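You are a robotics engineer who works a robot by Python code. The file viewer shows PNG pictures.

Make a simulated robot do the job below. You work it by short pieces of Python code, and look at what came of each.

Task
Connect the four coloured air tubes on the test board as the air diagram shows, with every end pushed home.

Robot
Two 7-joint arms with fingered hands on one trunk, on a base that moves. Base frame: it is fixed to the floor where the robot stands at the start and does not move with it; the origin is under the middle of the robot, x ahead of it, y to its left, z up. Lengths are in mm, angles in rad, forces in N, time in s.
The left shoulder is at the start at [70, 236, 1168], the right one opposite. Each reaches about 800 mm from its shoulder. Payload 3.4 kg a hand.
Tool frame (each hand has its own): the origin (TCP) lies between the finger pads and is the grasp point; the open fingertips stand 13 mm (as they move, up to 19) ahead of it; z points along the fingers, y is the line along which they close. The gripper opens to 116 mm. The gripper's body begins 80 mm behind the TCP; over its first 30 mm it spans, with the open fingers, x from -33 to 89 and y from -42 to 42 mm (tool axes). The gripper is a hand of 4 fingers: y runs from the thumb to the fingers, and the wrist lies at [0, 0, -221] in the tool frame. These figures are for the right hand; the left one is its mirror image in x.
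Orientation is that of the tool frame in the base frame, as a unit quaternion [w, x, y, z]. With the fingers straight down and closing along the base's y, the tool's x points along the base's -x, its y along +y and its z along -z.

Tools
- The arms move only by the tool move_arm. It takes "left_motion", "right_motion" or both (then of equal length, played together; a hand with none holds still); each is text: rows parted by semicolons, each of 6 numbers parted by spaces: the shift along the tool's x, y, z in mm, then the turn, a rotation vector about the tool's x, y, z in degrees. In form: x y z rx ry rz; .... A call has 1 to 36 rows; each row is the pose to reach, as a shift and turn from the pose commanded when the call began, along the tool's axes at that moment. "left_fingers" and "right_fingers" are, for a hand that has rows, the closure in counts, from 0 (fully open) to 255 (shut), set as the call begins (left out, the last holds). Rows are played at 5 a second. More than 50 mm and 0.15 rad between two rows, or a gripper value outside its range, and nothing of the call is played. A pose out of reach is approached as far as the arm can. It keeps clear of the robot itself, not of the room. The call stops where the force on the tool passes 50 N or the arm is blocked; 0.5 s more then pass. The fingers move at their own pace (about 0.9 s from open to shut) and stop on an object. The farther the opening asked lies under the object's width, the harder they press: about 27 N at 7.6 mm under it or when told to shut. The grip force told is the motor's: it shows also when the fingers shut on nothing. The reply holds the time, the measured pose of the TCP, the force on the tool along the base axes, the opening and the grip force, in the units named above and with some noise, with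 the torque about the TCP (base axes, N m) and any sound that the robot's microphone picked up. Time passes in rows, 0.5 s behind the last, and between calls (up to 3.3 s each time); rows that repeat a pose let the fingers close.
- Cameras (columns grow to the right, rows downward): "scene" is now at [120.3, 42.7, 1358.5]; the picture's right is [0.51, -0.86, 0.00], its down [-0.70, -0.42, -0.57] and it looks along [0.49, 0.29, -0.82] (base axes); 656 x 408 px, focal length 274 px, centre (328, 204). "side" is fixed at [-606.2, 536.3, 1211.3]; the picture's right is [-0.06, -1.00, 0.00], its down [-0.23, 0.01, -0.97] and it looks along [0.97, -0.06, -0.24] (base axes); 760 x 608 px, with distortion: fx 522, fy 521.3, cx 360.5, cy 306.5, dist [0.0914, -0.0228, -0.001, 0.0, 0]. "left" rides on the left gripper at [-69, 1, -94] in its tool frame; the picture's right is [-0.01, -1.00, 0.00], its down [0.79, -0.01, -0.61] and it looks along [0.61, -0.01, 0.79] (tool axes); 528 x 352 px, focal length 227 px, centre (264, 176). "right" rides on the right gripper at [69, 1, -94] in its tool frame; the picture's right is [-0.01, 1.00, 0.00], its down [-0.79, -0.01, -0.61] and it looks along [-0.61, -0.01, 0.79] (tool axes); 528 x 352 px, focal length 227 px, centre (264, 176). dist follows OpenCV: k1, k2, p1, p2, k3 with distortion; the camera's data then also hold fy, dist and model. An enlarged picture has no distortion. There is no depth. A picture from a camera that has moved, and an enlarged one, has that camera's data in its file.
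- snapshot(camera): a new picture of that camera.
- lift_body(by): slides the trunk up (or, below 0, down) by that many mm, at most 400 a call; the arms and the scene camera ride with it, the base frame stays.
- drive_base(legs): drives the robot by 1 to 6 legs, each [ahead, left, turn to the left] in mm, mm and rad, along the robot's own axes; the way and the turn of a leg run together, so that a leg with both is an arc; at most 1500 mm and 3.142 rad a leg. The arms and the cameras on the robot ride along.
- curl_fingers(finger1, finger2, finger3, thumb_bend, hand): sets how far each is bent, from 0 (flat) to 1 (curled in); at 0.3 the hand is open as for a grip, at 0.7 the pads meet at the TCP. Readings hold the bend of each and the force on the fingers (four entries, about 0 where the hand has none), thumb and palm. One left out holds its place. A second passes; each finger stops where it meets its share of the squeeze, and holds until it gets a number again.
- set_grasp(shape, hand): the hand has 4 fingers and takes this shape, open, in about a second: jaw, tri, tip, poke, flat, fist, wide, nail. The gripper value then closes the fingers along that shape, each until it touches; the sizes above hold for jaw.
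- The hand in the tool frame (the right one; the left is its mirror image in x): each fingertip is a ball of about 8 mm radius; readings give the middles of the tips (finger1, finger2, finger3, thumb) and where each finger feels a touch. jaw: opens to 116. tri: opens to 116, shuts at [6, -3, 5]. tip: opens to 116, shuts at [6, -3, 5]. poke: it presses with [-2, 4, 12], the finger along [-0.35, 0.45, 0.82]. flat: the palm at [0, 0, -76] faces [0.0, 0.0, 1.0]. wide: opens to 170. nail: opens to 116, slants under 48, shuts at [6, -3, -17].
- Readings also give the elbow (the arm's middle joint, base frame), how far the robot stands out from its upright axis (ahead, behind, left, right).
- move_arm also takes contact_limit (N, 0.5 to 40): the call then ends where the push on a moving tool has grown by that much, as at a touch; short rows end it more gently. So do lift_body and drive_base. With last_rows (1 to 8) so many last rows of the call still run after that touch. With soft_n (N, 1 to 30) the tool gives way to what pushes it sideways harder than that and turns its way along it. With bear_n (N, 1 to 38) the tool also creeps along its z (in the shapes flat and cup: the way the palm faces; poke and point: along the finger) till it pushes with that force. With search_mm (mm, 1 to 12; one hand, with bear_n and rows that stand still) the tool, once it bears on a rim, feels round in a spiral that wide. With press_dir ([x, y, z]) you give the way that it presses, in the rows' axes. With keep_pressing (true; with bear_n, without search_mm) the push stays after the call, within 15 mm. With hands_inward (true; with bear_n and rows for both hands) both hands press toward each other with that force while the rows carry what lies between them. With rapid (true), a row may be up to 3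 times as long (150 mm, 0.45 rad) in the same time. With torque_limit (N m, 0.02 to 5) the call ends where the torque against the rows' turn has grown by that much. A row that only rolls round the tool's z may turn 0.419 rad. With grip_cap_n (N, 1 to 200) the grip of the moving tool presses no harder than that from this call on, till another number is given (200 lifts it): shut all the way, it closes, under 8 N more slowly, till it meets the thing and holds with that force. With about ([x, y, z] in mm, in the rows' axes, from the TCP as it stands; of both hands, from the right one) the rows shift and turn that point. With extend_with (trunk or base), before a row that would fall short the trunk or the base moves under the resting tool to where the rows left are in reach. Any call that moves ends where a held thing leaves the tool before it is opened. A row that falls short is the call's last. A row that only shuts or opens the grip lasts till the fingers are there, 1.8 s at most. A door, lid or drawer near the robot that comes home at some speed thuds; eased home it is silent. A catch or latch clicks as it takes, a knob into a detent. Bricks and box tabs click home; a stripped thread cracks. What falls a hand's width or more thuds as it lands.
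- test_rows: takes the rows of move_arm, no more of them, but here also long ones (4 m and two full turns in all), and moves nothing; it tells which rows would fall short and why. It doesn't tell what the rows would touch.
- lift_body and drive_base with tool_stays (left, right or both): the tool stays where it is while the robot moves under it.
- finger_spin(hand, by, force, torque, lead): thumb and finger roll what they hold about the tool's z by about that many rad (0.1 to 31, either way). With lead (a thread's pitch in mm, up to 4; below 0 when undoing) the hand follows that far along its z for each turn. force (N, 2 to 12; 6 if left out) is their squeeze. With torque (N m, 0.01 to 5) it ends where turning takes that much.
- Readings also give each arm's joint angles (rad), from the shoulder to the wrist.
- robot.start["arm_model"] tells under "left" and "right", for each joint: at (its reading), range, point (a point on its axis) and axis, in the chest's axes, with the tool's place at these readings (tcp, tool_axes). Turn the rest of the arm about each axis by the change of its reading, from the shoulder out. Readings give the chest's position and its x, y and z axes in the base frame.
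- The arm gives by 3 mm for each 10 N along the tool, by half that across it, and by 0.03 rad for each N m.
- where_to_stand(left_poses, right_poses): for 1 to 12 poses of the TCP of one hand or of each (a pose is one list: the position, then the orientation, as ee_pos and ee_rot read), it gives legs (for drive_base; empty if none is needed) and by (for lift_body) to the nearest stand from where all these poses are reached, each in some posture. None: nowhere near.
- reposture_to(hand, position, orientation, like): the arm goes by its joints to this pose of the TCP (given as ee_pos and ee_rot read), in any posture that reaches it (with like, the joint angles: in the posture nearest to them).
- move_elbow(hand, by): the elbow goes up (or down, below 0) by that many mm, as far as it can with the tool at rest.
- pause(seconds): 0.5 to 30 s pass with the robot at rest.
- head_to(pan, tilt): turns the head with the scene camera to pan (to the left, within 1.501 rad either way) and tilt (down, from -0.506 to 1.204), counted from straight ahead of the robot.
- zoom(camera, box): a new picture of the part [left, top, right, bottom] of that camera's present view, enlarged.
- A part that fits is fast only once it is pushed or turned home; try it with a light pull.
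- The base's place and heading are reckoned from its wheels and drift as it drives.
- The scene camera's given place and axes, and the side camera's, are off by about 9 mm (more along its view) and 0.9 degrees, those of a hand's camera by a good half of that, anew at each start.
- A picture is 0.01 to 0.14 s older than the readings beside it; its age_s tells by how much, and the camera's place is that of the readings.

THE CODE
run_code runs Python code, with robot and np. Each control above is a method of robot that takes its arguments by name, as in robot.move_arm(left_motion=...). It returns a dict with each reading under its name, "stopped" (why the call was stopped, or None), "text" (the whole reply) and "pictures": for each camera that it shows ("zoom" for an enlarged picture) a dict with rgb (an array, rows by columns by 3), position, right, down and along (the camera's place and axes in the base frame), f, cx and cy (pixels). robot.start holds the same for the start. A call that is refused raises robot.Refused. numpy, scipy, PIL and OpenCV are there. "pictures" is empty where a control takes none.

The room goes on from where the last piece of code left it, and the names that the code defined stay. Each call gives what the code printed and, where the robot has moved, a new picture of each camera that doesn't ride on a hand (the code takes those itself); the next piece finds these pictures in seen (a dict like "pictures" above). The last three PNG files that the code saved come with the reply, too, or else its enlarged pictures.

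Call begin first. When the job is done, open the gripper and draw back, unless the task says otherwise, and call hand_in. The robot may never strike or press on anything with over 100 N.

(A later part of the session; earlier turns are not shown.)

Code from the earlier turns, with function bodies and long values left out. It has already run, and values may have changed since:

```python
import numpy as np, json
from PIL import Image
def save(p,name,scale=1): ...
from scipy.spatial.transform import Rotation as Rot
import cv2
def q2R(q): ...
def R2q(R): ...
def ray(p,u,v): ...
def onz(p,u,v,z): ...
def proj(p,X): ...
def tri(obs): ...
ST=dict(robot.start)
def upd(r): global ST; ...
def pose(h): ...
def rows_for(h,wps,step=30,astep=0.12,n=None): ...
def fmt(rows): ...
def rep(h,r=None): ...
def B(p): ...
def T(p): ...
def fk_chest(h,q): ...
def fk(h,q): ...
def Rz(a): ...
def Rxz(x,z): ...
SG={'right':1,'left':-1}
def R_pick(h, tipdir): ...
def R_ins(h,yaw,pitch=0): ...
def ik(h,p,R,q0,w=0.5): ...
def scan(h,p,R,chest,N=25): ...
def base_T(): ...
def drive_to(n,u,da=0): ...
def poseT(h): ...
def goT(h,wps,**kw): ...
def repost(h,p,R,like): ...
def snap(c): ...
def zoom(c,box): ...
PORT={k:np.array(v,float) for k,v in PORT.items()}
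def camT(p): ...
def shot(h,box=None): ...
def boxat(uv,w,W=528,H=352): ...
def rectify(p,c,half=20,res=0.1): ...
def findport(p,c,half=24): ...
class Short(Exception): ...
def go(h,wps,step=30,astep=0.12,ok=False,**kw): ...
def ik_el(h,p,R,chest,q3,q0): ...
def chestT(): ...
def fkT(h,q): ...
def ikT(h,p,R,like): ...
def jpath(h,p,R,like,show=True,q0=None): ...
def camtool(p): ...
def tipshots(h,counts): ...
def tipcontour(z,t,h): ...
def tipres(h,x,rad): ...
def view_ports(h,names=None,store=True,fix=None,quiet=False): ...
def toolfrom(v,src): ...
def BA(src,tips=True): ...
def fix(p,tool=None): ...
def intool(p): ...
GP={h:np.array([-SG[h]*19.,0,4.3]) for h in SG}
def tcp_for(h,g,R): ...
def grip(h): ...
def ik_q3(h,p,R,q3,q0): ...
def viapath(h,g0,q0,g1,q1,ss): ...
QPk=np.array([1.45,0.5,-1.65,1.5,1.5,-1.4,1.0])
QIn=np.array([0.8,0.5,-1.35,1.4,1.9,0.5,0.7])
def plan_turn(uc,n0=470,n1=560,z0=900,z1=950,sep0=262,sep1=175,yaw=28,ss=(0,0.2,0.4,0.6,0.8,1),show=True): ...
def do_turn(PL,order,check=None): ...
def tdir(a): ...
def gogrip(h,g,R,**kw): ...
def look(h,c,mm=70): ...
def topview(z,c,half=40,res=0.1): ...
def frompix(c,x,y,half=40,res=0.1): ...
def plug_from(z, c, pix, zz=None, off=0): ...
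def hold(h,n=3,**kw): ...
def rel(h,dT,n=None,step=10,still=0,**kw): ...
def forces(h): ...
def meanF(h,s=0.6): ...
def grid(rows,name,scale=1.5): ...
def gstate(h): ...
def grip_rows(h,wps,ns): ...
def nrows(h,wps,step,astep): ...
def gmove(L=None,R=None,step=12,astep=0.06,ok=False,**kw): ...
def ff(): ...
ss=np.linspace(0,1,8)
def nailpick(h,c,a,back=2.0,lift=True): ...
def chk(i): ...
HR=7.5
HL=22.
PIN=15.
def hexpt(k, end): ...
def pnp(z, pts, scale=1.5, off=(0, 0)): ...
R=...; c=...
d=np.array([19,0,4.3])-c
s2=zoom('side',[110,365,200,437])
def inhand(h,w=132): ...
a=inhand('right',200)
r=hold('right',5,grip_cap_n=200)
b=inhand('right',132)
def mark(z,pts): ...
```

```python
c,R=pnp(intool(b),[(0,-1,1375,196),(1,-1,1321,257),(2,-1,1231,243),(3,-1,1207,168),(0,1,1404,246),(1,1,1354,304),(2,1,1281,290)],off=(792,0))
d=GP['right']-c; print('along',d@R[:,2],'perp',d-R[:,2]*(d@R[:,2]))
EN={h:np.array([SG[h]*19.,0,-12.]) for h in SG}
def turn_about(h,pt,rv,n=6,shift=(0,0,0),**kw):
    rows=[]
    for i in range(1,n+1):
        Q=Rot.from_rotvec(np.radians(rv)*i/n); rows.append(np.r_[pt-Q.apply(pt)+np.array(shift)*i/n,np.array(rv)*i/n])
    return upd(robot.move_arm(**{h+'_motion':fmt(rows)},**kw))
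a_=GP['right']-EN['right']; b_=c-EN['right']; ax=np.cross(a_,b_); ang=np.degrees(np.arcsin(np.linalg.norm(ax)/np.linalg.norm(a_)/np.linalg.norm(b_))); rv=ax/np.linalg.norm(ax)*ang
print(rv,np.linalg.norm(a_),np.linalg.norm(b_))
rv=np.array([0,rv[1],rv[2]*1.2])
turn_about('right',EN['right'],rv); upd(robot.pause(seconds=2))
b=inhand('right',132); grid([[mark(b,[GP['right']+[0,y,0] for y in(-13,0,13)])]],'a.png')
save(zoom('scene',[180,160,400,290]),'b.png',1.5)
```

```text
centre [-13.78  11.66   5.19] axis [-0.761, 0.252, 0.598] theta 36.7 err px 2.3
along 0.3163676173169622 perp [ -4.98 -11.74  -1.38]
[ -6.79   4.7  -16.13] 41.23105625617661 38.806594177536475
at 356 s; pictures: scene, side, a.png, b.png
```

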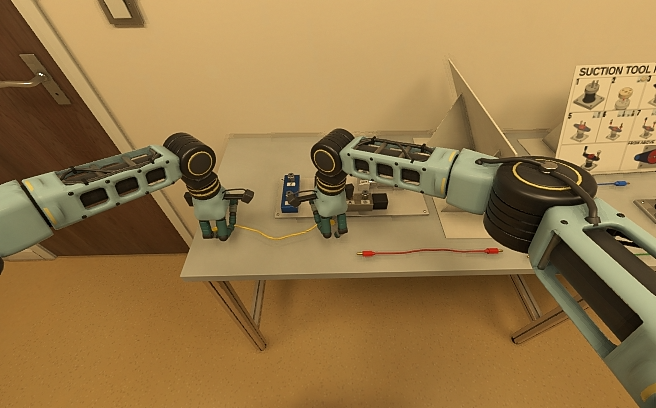

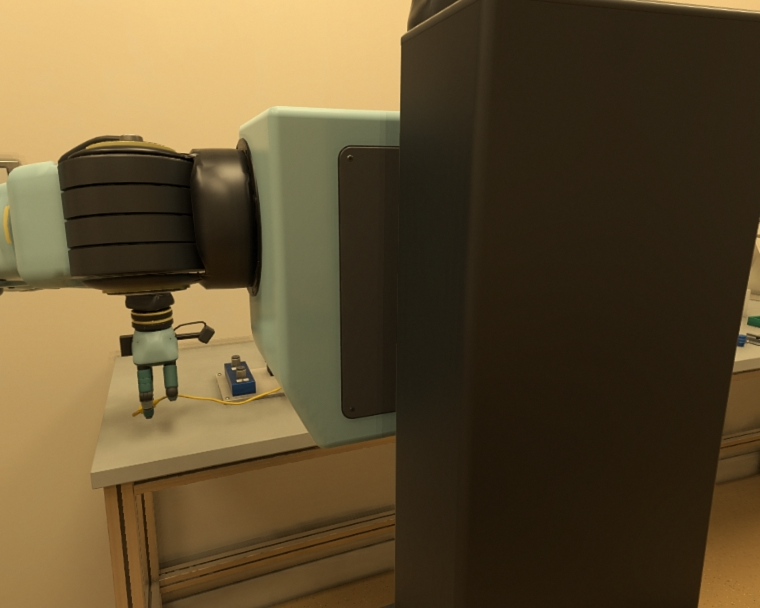

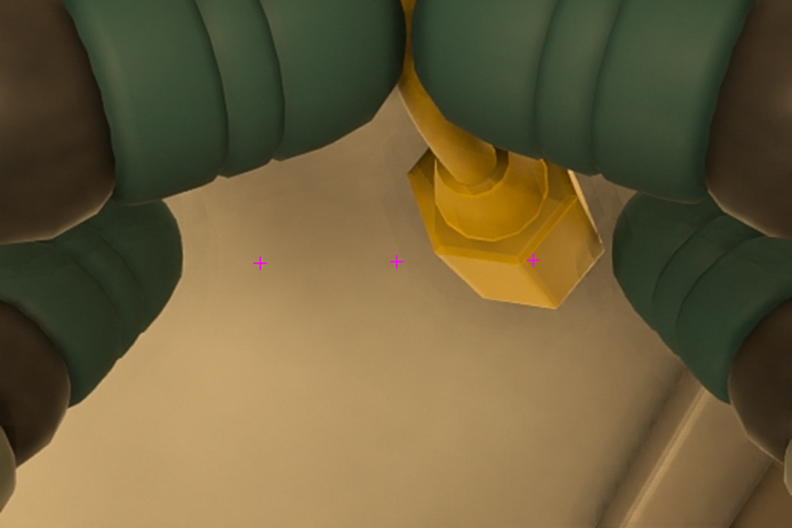

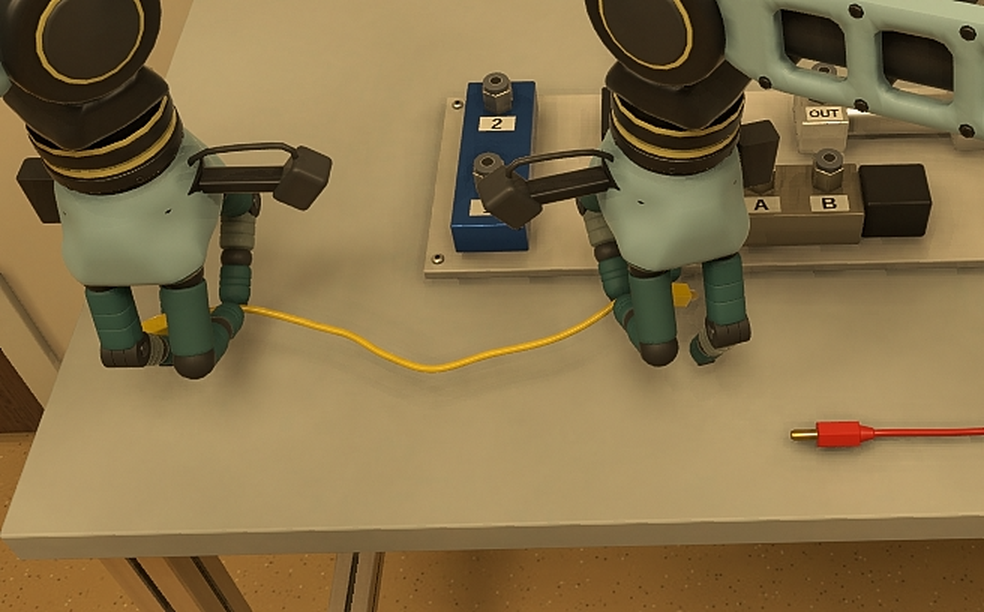

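```python
Rr=R_pick('right',[0,-1,0])
gmove(R=[([454,460,835],Rr)])
gmove(R=[([454,460,815.5],Rr)],step=2.5,contact_limit=3); gstate('right')
a=inhand('right',132)
upd(robot.curl_fingers(hand='right',finger2=0.62,finger3=0.6)); upd(robot.pause(seconds=1)); gstate('right')
b=inhand('right',132)
mk=[GP['right']+[0,y,0] for y in(-13,0,13)]
grid([[mark(a,mk),mark(b,mk)]],'a.png')
```

```text
right w 0.8 gf 0.1 [0.0, 0.0, 0.0, 0.1, 0.1, 0.0] [[19.0, 8.8, -16.5], [-19.1, 29.1, 3.8], [-19.1, -27.7, 5.0], [18.8, -7.4, -16.9]] F [ 0.06  0.19 -0.6 ] grip [456.74 461.78 816.24]
right w 0.8 gf 0.1 [0.0, 0.0, 0.0, 0.0, 0.1, 0.0] [[19.0, 8.8, -16.5], [-19.5, 21.1, 3.8], [-19.0, -22.9, 3.9], [18.8, -7.4, -16.9]] F [ 0.26 -0.19  0.5 ] grip [456.59 461.81 816.24]
at 362 s; pictures: scene, side, a.png
```

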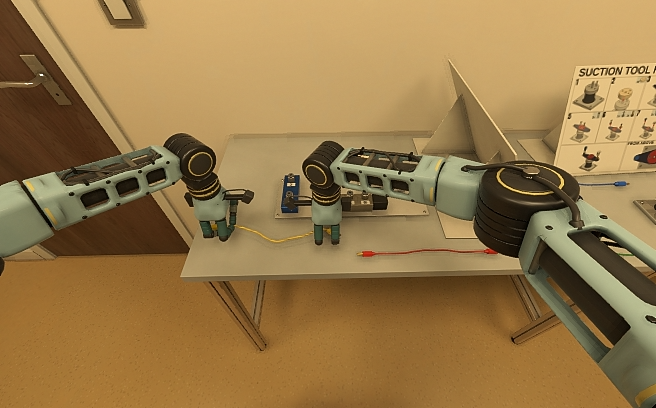

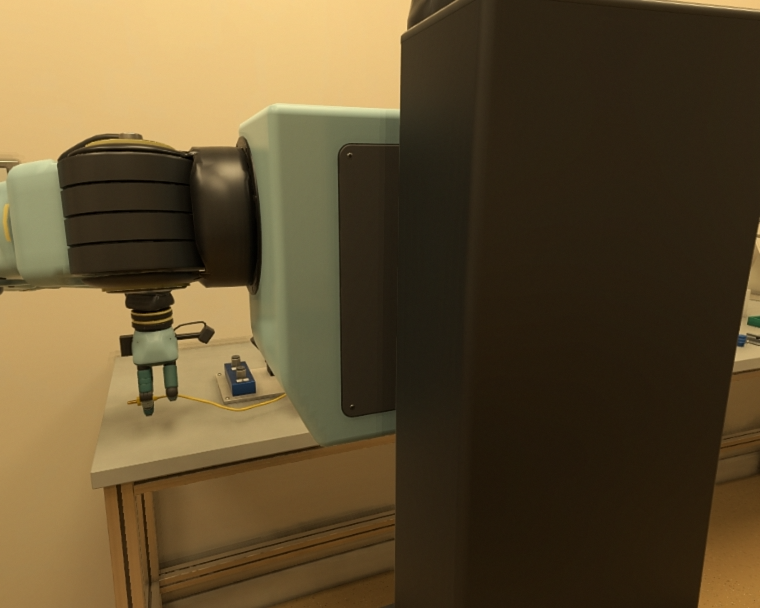

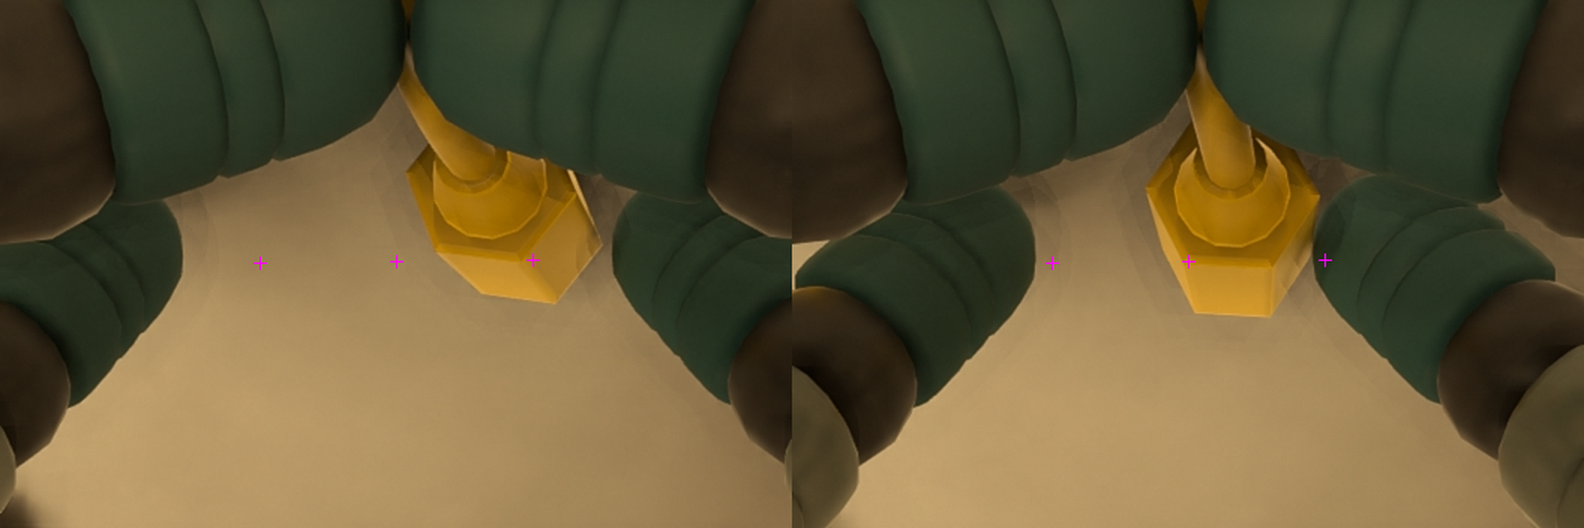

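```python
gstate('left'); print(ST.get('left_touch'),ST['left_bend'])
a=inhand('left',200); s2=zoom('side',[110,365,200,437])
grid([[a]],'a.png');grid([[s2]],'b.png',1)
c,R=pnp(intool(b),[(0,-1,1320,196),(1,-1,1272,261),(2,-1,1180,259),(3,-1,1146,189),(1,1,1271,316),(2,1,1196,313)],off=(792,0))
d=GP['right']-c; print('along',d@R[:,2],'perp',d-R[:,2]*(d@R[:,2]))
```

```text
left w 0.0 gf 0.0 [0.1, 0.0, 0.0, 0.1, 0.0, 0.1] [[-19.2, 8.7, -17.1], [19.7, 5.9, 0.4], [19.2, -7.6, 1.9], [-19.3, -7.1, -16.1]] F [ 0.5   0.26 -0.4 ] grip [452.25 740.39 840.88]
[None, [19.5, 4.7, 2.9], [20.2, -8.1, 1.3], None] [0.75, 0.72, 0.71, 0.55]
centre [-15.59   4.43   5.38] axis [-0.808, 0.055, 0.587] theta 36.0 err px 2.3
along 1.6972134747370689 perp [-2.04 -4.52 -2.38]
at 362 s; pictures: a.png, b.png
```

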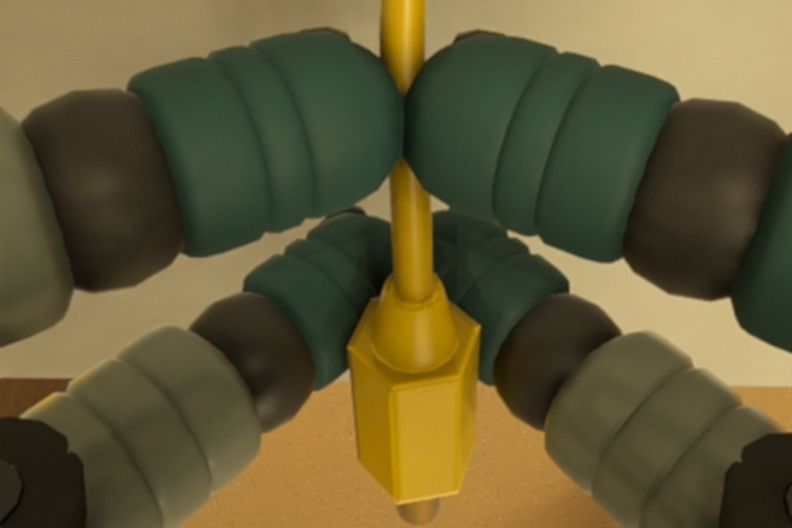

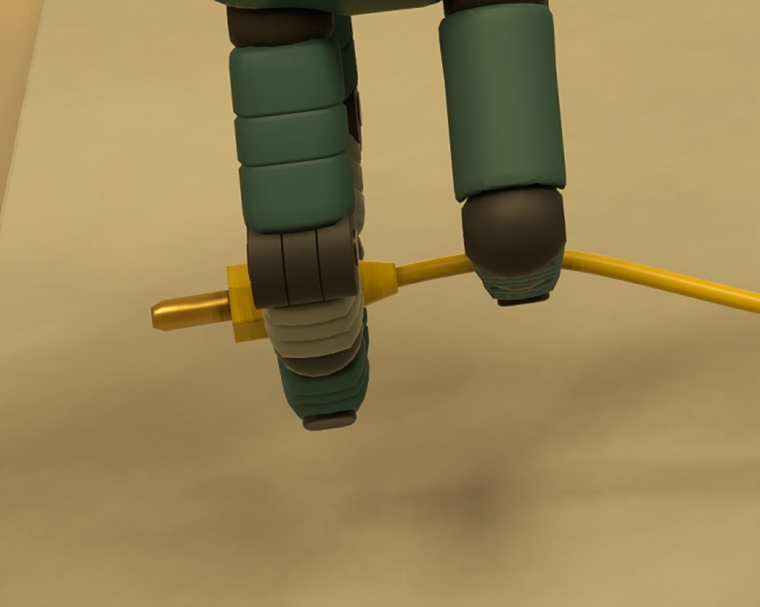

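```python
upd(robot.curl_fingers(hand='right',finger2=0.58,finger3=0.58))
gmove(R=[([455,460,842],Rr)])
gmove(L=[([455,600+133,885],R_pick('left',[0,1,0]))],R=[([455,600-133,885],Rr)])
def plan_turn(uc,n0=470,n1=560,z0=900,z1=950,sep0=262,sep1=175,yaw=28,pitch=0,ss=(0,0.2,0.4,0.6,0.8,1),show=True):
    PL={}
    for h in('left','right'):
        s=-SG[h]; g0=[n0,uc+s*sep0/2,z0]; g1=[n1,uc+s*sep1/2,z1]
        R0=R_pick(h,[0,s,0]); R1=R_ins(h,-s*yaw,pitch)
        q0=ik_q3(h,tcp_for(h,g0,R0),R0,-1.6,QPk); q1=ik_q3(h,tcp_for(h,g1,R1),R1,-1.3,QIn)
        PL[h]=viapath(h,g0,q0,g1,q1,ss)
        if show:
            for pp,RR,q,pts in PL[h]: print(h,(pp+RR@GP[h]).round(),'z',RR[:,2],'wr',pts[5].round(),'el',pts[3].round(),q)
    return PL
PL=plan_turn(590,n0=455,n1=540,z0=885,z1=925,sep0=262,sep1=160,yaw=25,pitch=5,ss=ss)
pics=[]
def chk(i): pics.append(zoom('scene',[140,90,440,277])['rgb'])
do_turn(PL,[1,2,3],chk)
grid([[inhand('left',220),inhand('right',220)]],'b.png')
save(zoom('side',[110,300,290,444]),'a.png')
```

```text
left [455. 721. 885.] z [ 0. -0. -1.] wr [ 455.  702. 1110.] el [ 213.  883. 1149.] [ 1.45  0.8  -1.6   1.53  1.49 -1.45  0.74]
left [467. 714. 891.] z [ 0.16 -0.24 -0.96] wr [ 433.  749. 1112.] el [ 180.  915. 1148.] [ 1.41  0.96 -1.56  1.64  1.57 -1.19  0.73]
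left [479. 706. 896.] z [ 0.31 -0.42 -0.86] wr [ 412.  784. 1098.] el [ 151.  936. 1142.] [ 1.34  1.09 -1.51  1.71  1.65 -0.92  0.73]
left [491. 699. 902.] z [ 0.45 -0.53 -0.72] wr [ 393.  805. 1076.] el [ 129.  947. 1135.] [ 1.24  1.17 -1.47  1.75  1.72 -0.66  0.72]
left [504. 692. 908.] z [ 0.58 -0.59 -0.56] wr [ 375.  814. 1048.] el [ 115.  953. 1126.] [ 1.12  1.21 -1.43  1.79  1.8  -0.4   0.72]
left [516. 685. 914.] z [ 0.71 -0.59 -0.39] wr [ 360.  809. 1019.] el [ 108.  953. 1114.] [ 1.    1.21 -1.39  1.81  1.88 -0.14  0.72]
left [528. 677. 919.] z [ 0.81 -0.53 -0.23] wr [347. 793. 990.] el [ 108.  948. 1098.] [ 0.88  1.18 -1.34  1.82  1.96  0.13  0.71]
left [540. 670. 925.] z [ 0.9  -0.42 -0.09] wr [338. 764. 964.] el [ 113.  937. 1075.] [ 0.78  1.1  -1.3   1.82  2.04  0.39  0.71]
right [455. 459. 885.] z [ 0. -0. -1.] wr [ 455.  478. 1110.] el [ 279.  231. 1140.] [ 1.45  0.12 -1.6   1.16  1.47 -1.48  1.05]
right [467. 466. 891.] z [ 0.03  0.37 -0.93] wr [ 458.  402. 1107.] el [ 269.  164. 1134.] [ 1.41  0.37 -1.56  1.35  1.62 -1.17  0.89]
right [479. 474. 896.] z [ 0.11  0.65 -0.75] wr [ 452.  342. 1078.] el [ 248.  118. 1114.] [ 1.32  0.54 -1.51  1.46  1.77 -0.85  0.74]
right [491. 481. 902.] z [ 0.25  0.81 -0.53] wr [ 434.  309. 1037.] el [ 226.   92. 1090.] [ 1.19  0.65 -1.47  1.53  1.92 -0.54  0.58]
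right [504. 488. 908.] z [ 0.42  0.85 -0.32] wr [408. 304. 997.] el [ 208.   83. 1064.] [ 1.05  0.69 -1.43  1.59  2.07 -0.23  0.43]
right [516. 495. 914.] z [ 0.61  0.78 -0.15] wr [378. 324. 967.] el [ 196.   90. 1037.] [ 0.92  0.66 -1.39  1.64  2.21  0.09  0.27]
right [528. 503. 919.] z [ 0.78  0.63 -0.07] wr [353. 364. 954.] el [ 191.  112. 1013.] [ 0.82  0.57 -1.34  1.67  2.36  0.4   0.12]
right [540. 510. 925.] z [ 0.9   0.42 -0.09] wr [338. 416. 964.] el [195. 148. 995.] [ 0.78  0.42 -1.3   1.65  2.51  0.71 -0.04]
left [468.09 695.87 898.7 ] [1.37, 0.955, -1.503, 1.635, 1.541, -1.215, 0.738] elbow [ 173.68  912.62 1140.5 ] None
right [464.69 482.65 899.5 ] [1.37, 0.372, -1.503, 1.354, 1.578, -1.199, 0.89] elbow [ 263.19  163.72 1129.4 ] None
left [480.38 692.25 908.5 ] [1.265, 1.082, -1.428, 1.71, 1.613, -0.949, 0.733] elbow [ 144.88  936.13 1136.8 ] None
right [476.9  484.41 912.3 ] [1.264, 0.545, -1.431, 1.464, 1.712, -0.904, 0.745] elbow [ 242.32  117.9  1101.1 ] None
left [492.17 686.8  917.9 ] [1.25, 1.168, -1.48, 1.761, 1.712, -0.661, 0.74] elbow [ 125.77  947.6  1138.7 ] None
right [488.69 488.09 920.2 ] [1.122, 0.648, -1.381, 1.538, 1.841, -0.592, 0.611] elbow [ 219.45   90.78 1077.1 ] None
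at 372 s; pictures: scene, side, b.png, a.png
```

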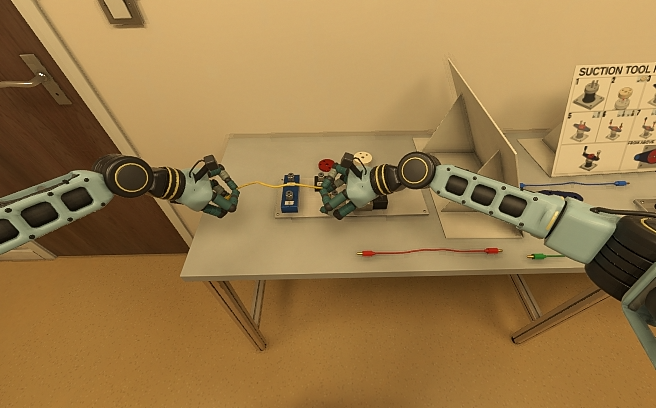

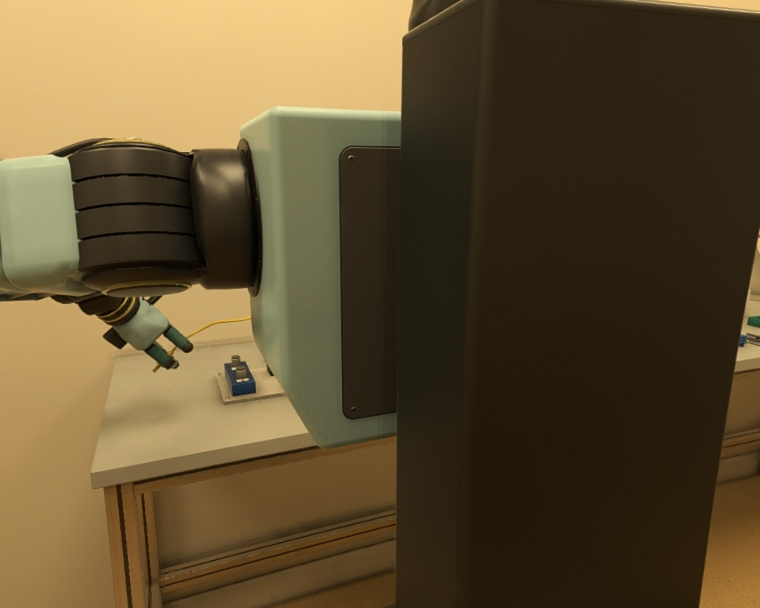

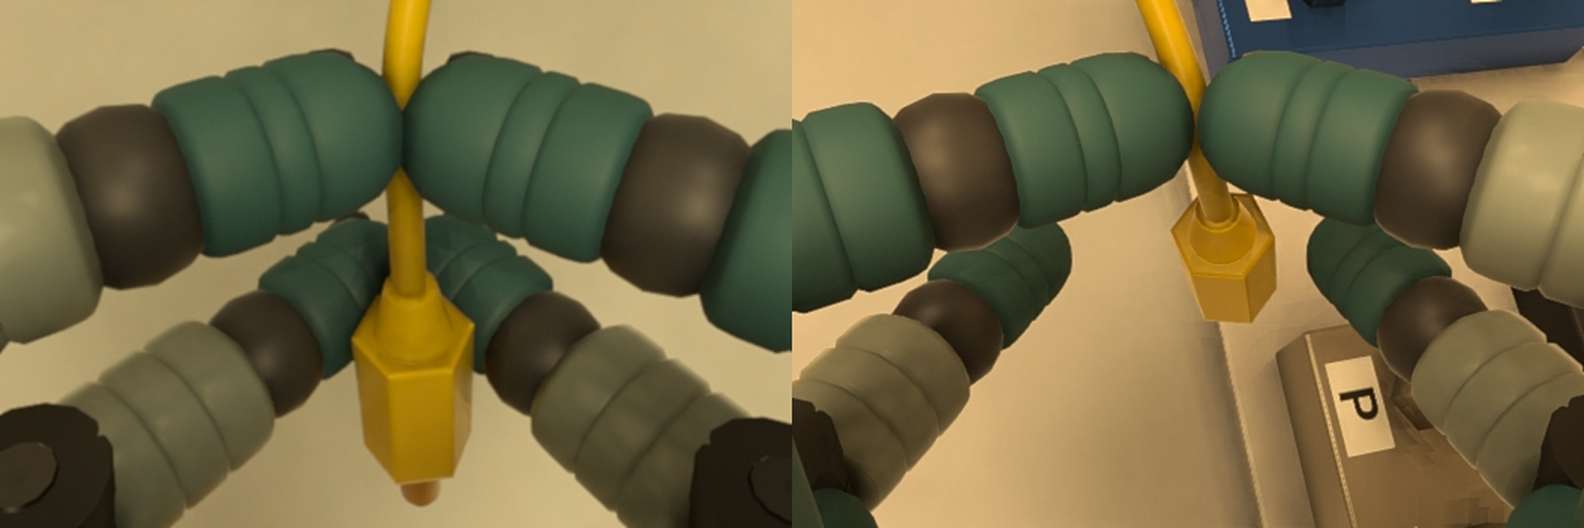

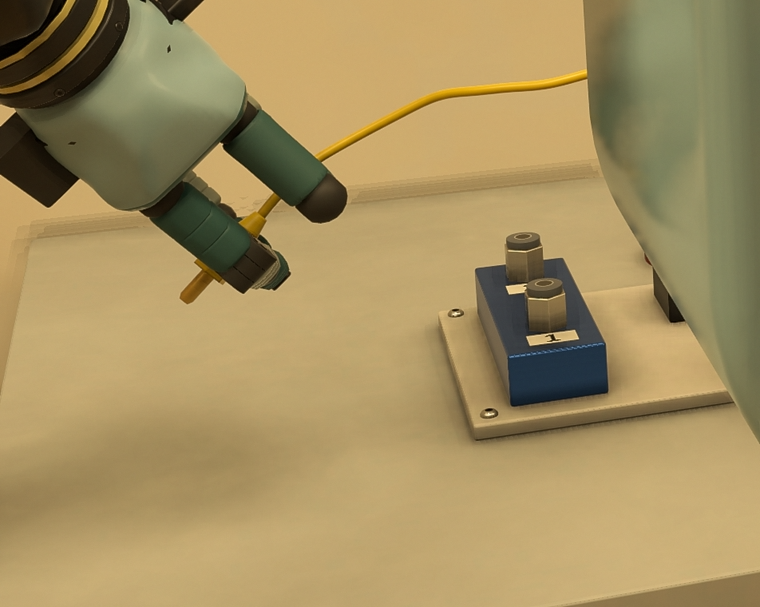

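```python
do_turn(PL,[4,5,6,7],chk)
a,b=inhand('left',220),inhand('right',220)
grid([[a,b]],'b.png')
save(zoom('side',[130,280,290,408]),'a.png')
save(zoom('scene',[200,120,400,245]),'c.png',1.5)
```

```text
left [504.15 681.91 925.5 ] [1.14, 1.208, -1.445, 1.789, 1.794, -0.396, 0.735] elbow [ 111.99  955.06 1128.9 ] None
right [501.78 491.24 926.5 ] [1.002, 0.688, -1.37, 1.597, 1.984, -0.253, 0.475] elbow [ 202.23   87.16 1056.9 ] None
left [516.35 679.68 931.9 ] [1.026, 1.213, -1.414, 1.812, 1.869, -0.131, 0.737] elbow [ 106.95  952.79 1117.7 ] None
right [513.13 496.53 932.3 ] [0.915, 0.663, -1.382, 1.648, 2.25, 0.087, 0.237] elbow [ 192.6    88.57 1036.5 ] None
left [525.84 674.22 938.  ] [0.925, 1.178, -1.384, 1.826, 1.976, 0.136, 0.709] elbow [ 107.93  950.9  1099.2 ] None
right [524.77 501.73 938.  ] [0.812, 0.572, -1.33, 1.672, 2.361, 0.393, 0.108] elbow [ 185.5   111.63 1012.8 ] None
left [537.58 671.52 943.3 ] [0.808, 1.1, -1.33, 1.826, 2.058, 0.401, 0.702] elbow [ 110.49  939.58 1076.7 ] None
right [537.68 509.25 943.9 ] [0.813, 0.438, -1.342, 1.662, 2.513, 0.733, -0.005] elbow [ 196.25  143.57 1001.7 ] None
at 381 s; pictures: scene, side, b.png, a.png, c.png
```

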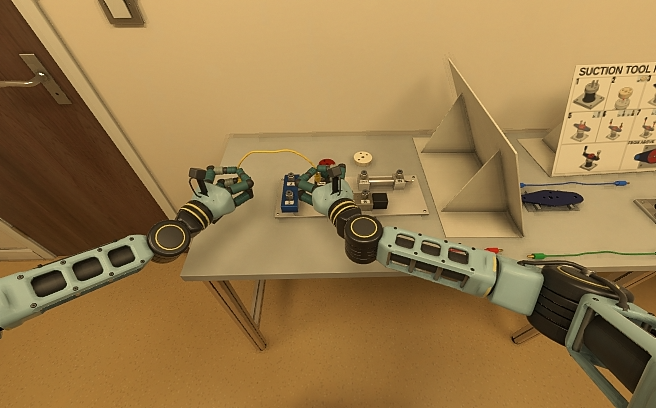

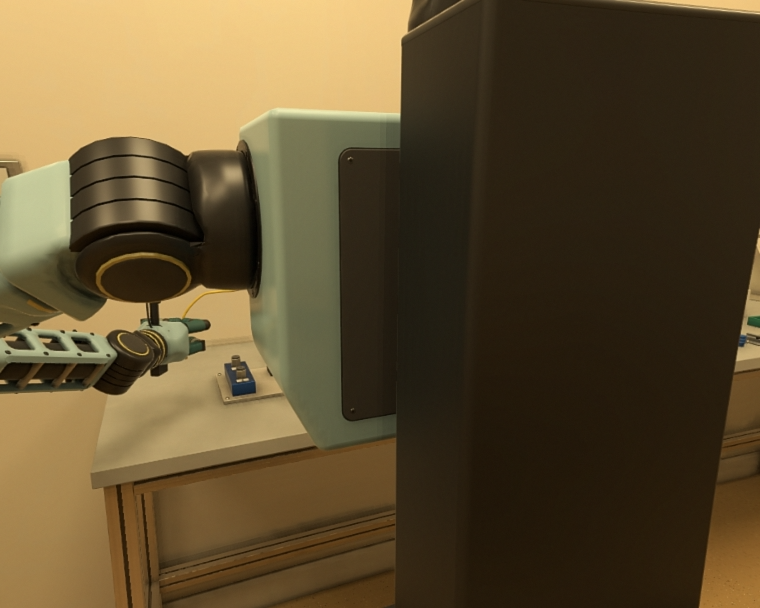

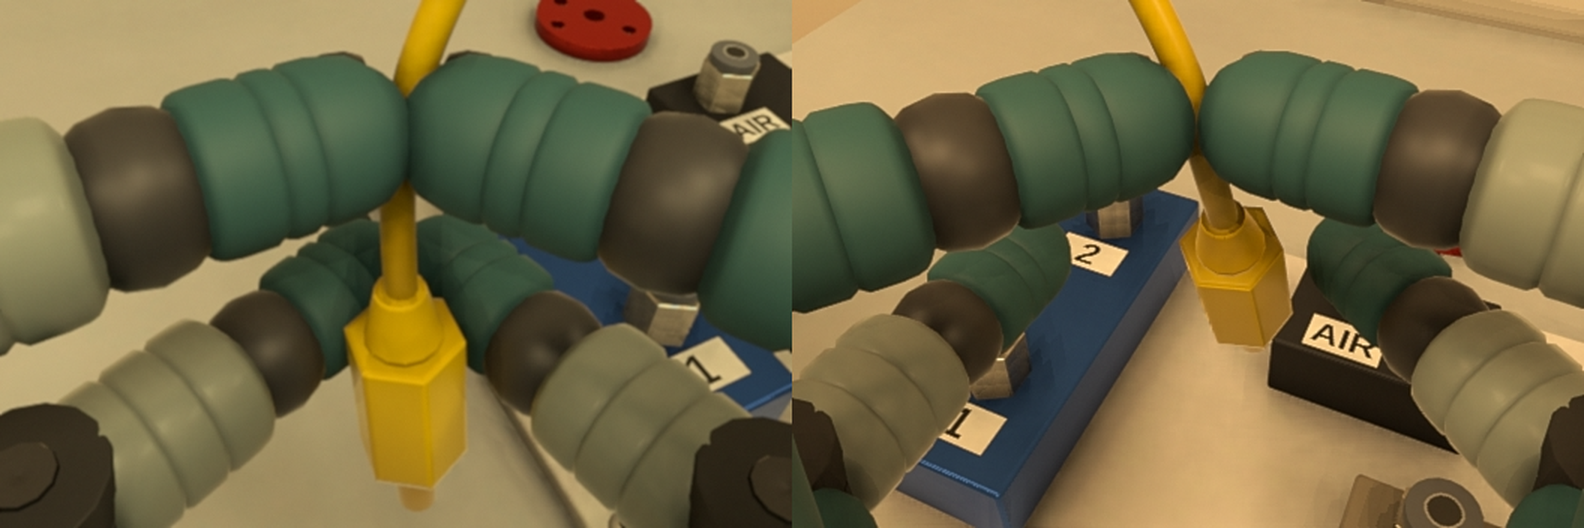

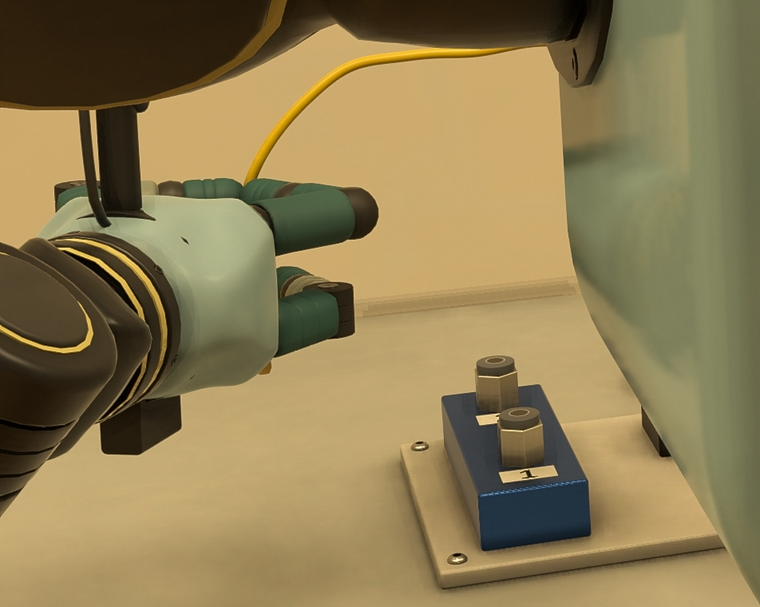

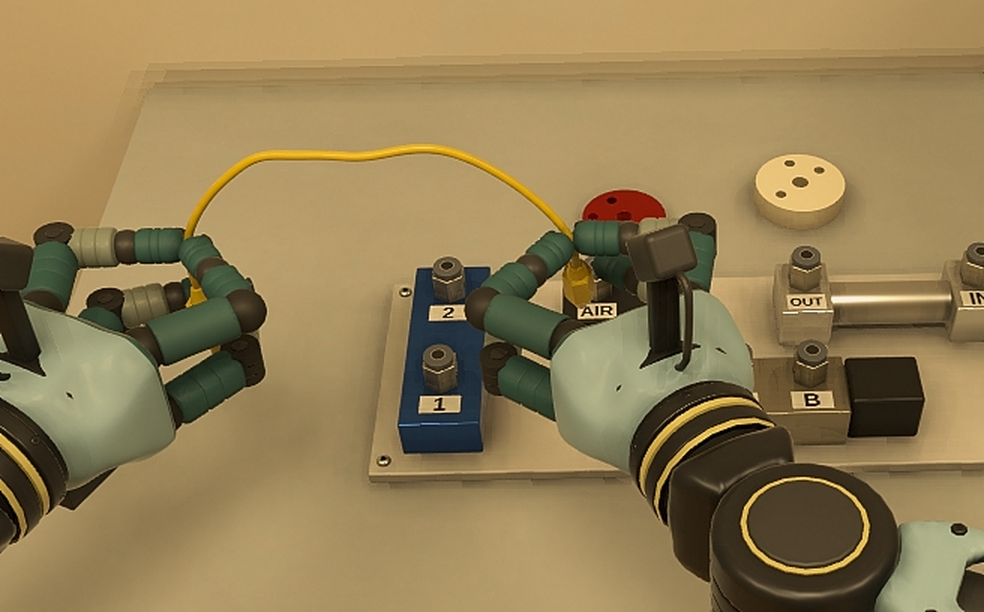

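```python
RL=R_ins('left',-35,5); RR_=R_ins('right',25,5)
gl=np.array([631.6,578.9,905])+RL[:,2]*14; gl[2]=910
gmove(L=[(gl+[0,0,15],RL),(gl,RL)],R=[([615,425,935],RR_),([615,425,925],RR_)])
print(grip('left'),grip('right'),ST['left_joint angles'],ST['right_joint angles'])
def plugshot(h,c,w=100):
    p=intool(shot(h)); return shot(h,boxat(proj(p,c),w))
a=plugshot('left',[25,0,-12],110); save(a,'a.png',3)
grid([[shot('left'),shot('right')]],'b.png',1.5)
o=view_ports('left',store=False,fix=fix); o=view_ports('right',store=False,fix=fix)
```

```text
[645.04 571.07 910.23] [614.37 425.18 924.63] [1.059, 0.604, -1.478, 1.189, 1.264, 0.255, 1.552] [0.846, 0.541, -1.225, 1.47, 2.466, 0.428, 0.124]
left [643. 572. 930.] {'2': [632.0, 579.3], 'OUT': [633.5, 374.2]}
right [612. 424. 944.] {'OUT': [632.8, 374.5]}
at 384 s; pictures: scene, side, a.png, b.png
```

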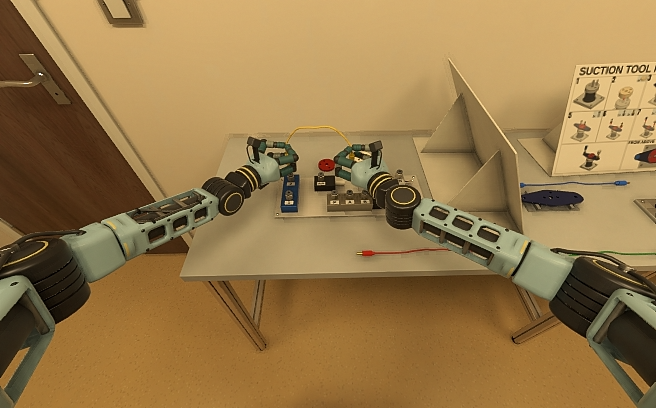

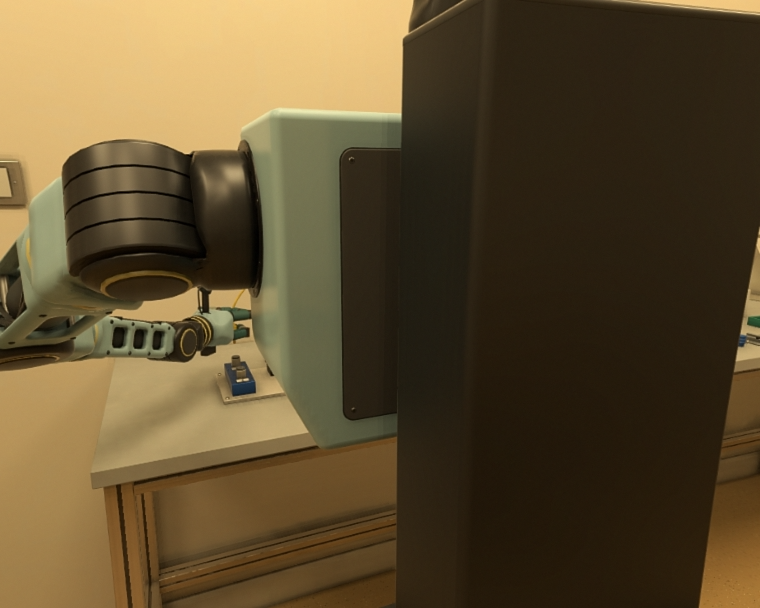

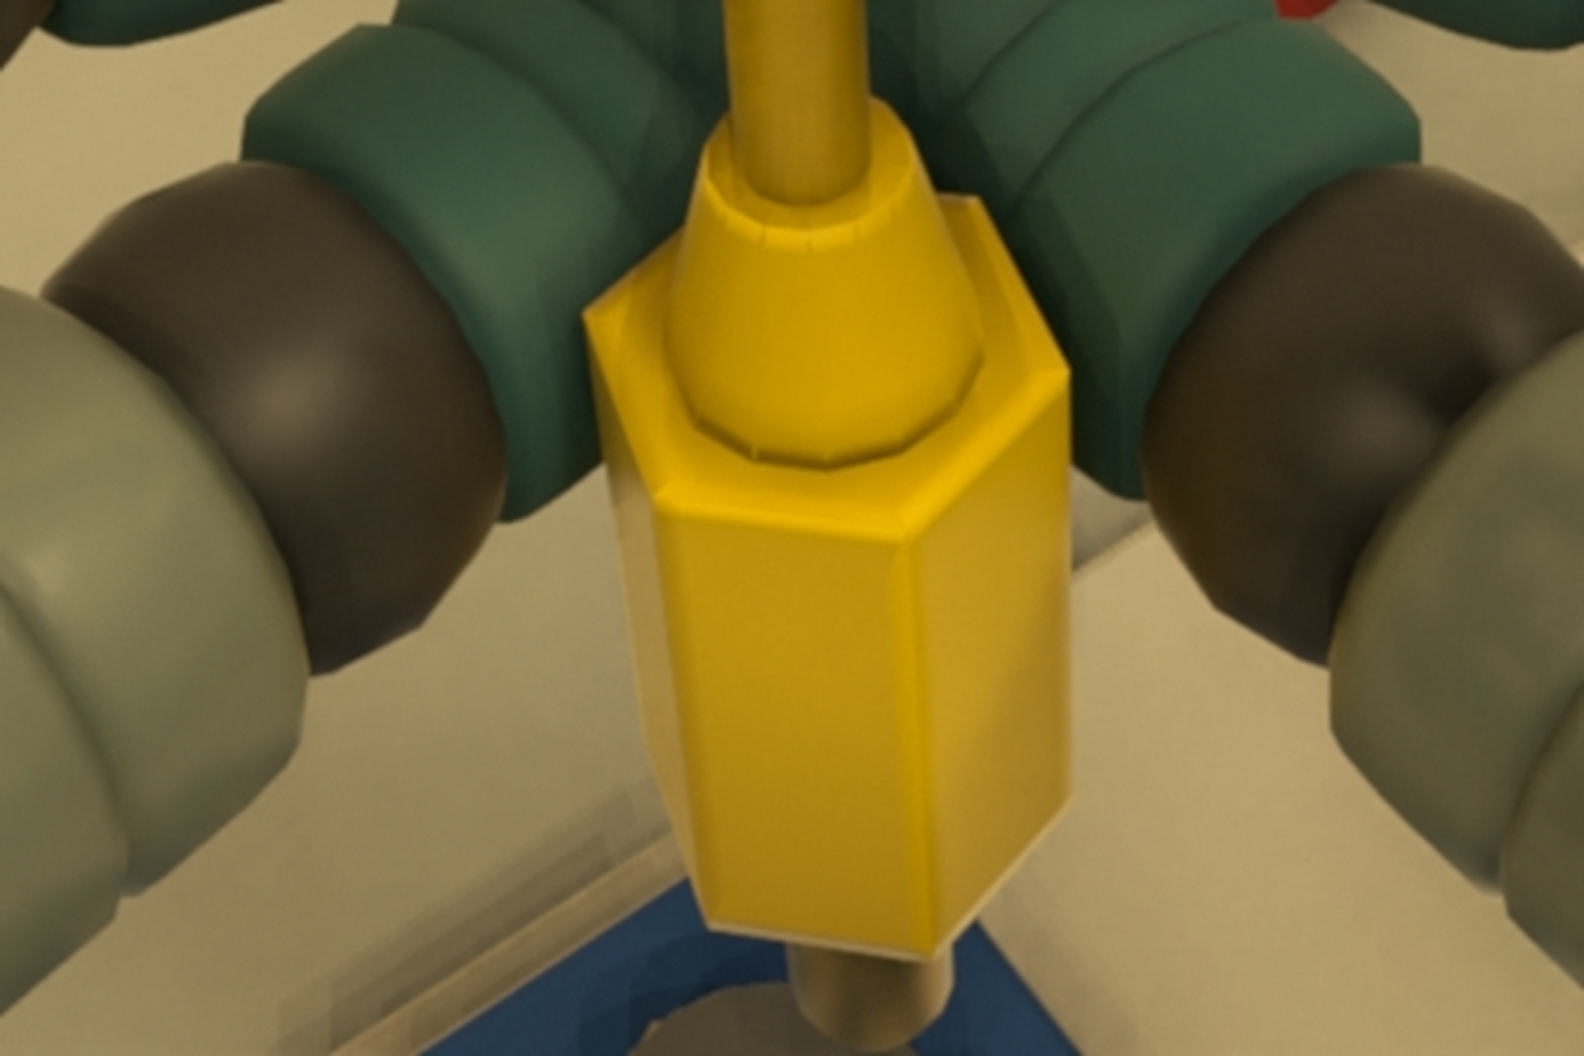

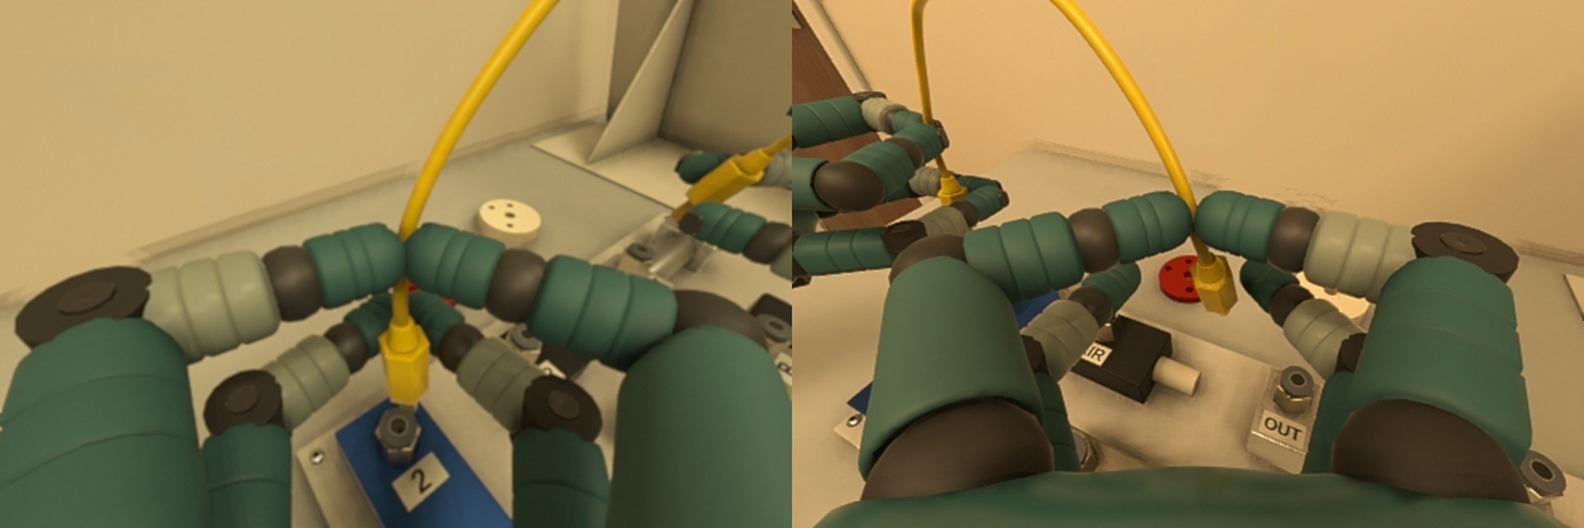

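```python
def drawplug(z,c,R,scale=1):
    im=cv2.resize(z['rgb'],None,fx=scale,fy=scale,interpolation=cv2.INTER_CUBIC)
    P=lambda X:tuple(int(round(v*16)) for v in (proj(z,c+R@X))*scale)
    for k in range(6):
        for A,B_ in((hexpt(k,-1),hexpt(k+1,-1)),(hexpt(k,1),hexpt(k+1,1)),(hexpt(k,-1),hexpt(k,1))): cv2.line(im,P(A),P(B_),(255,0,255),1,cv2.LINE_AA,4)
    for zz,rr in((HL/2+PIN-2.5,3),(HL/2+PIN,1.8)):
        for k in range(24):
            f=lambda k:np.array([rr*np.cos(k*np.pi/12),rr*np.sin(k*np.pi/12),zz]); cv2.line(im,P(f(k)),P(f(k+1)),(0,255,255),1,cv2.LINE_AA,4)
    return im
c,R=pnp(intool(a),[(0,-1,977,198),(1,-1,1069,372),(2,-1,905,535),(3,-1,658,503),(4,-1,584,314),(1,1,1072,800),(2,1,935,962),(3,1,706,927)],scale=3)
PLUG={'left':(c,R)}
def plugT(h):
    t,Rt=poseT(h); c,R=PLUG[h]; return t+Rt@c,Rt@R
cT,RT_=plugT('left'); tip=cT+RT_[:,2]*26; print('axis',RT_[:,2].round(3).tolist(),'tip',tip,'port',PORT['2'])
b=plugshot('left',[35,0,-14],130)
Image.fromarray(drawplug(intool(b),c,R,2)).save('a.png')
zr=fix(shot('right')); zz=fix(shot('right',boxat(proj(zr,cT),88))); Image.fromarray(drawplug(zz,cT,RT_,2)).save('b.png')
```

```text
centre [ 23.31  -1.46 -14.88] axis [0.996, -0.085, -0.009] theta -0.5 err px 1.5
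axis [-0.124, -0.015, -0.992] tip [625.27 580.47 881.74] port [631.6  578.89 853.55]
at 384 s; pictures: a.png, b.png
```

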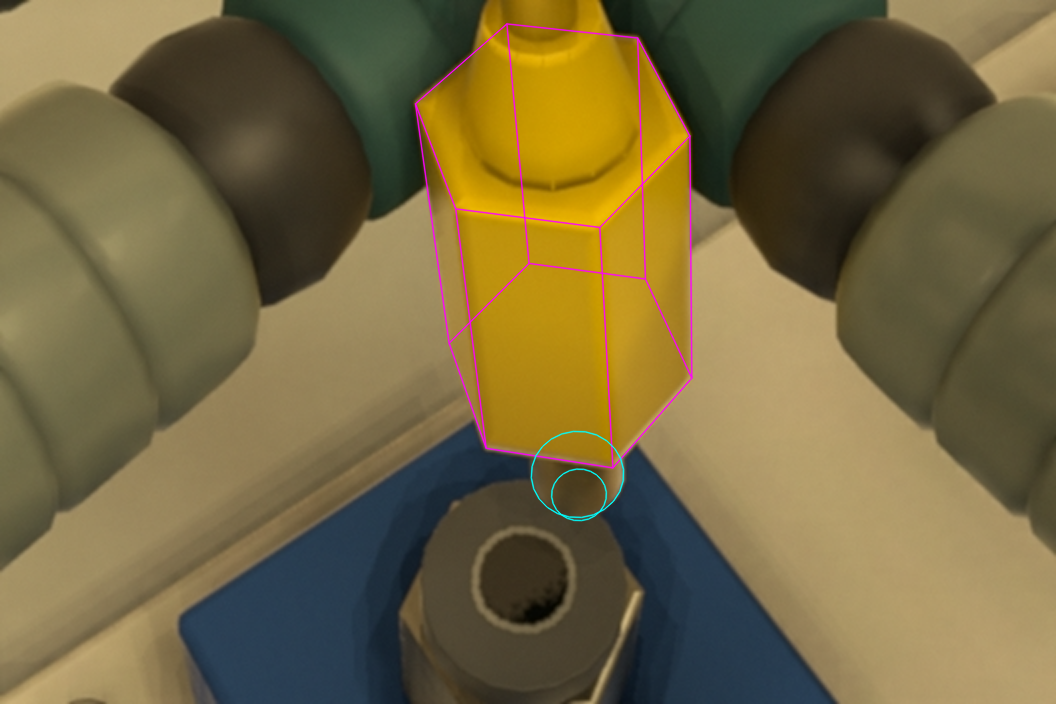

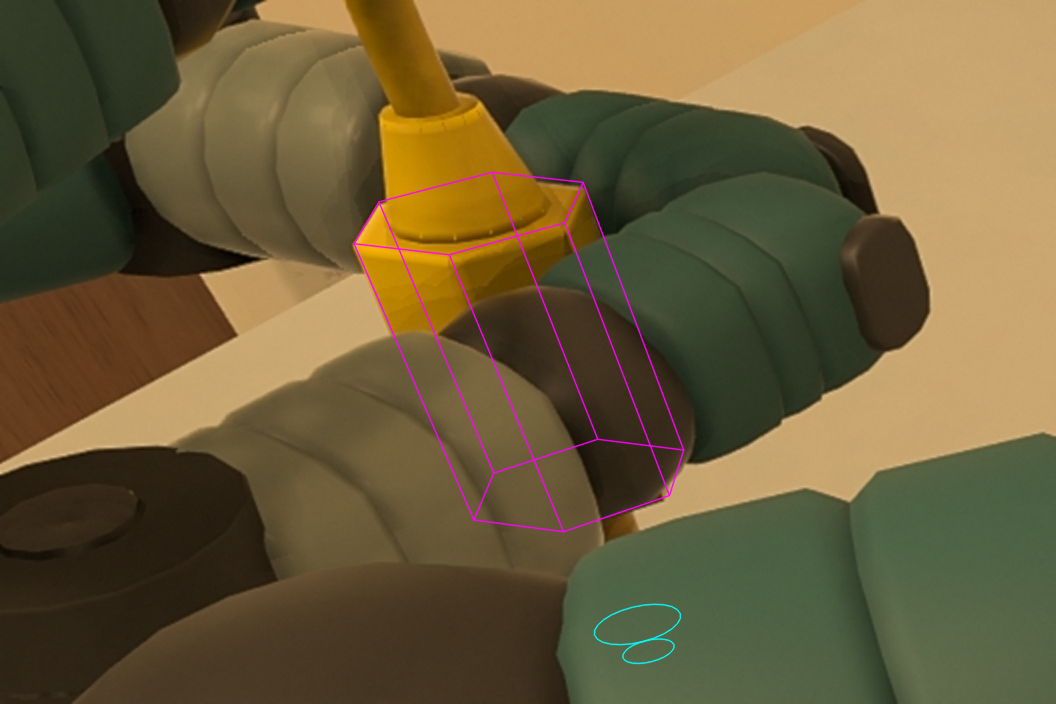

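```python
def port_now(h,k):
    z=look(h,PORT[k],50); s,X,uv=findport(z,PORT[k],12); return s,X
def tipT(h):
    c,R=plugT(h); return c+R[:,2]*26,R[:,2]
s,X=port_now('left','2'); tip,ax=tipT('left'); print(s,X,tip)
rel('left',X+[0,0,10]-tip,step=4)
s,X=port_now('left','2'); tip,ax=tipT('left'); print(s,X,tip)
def align_view(h,k,w=110,scale=2):
    p=fix(shot(h)); tip,ax=tipT(h); z=shot(h,boxat(proj(p,tip-ax*13),w)); zf=fix(z); cT,RT_=plugT(h)
    im=drawplug(zf,cT,RT_,scale); 
    land=tip+np.array([0,0,PORT[k][2]-tip[2]]); u,v=proj(zf,land)*scale
    cv2.drawMarker(im,(int(u),int(v)),(0,255,0),cv2.MARKER_CROSS,14,1)
    return z,im
z,im=align_view('left','2',130); Image.fromarray(im).save('a.png')
save(zoom('side',[195,325,275,389]),'b.png')
```

```text
0.8681966662406921 [632.1  579.29 853.55] [625.27 580.47 881.74]
0.9106069207191467 [631.2  579.19 853.55] [631.15 579.6  863.49]
at 386 s; pictures: scene, side, a.png, b.png
```

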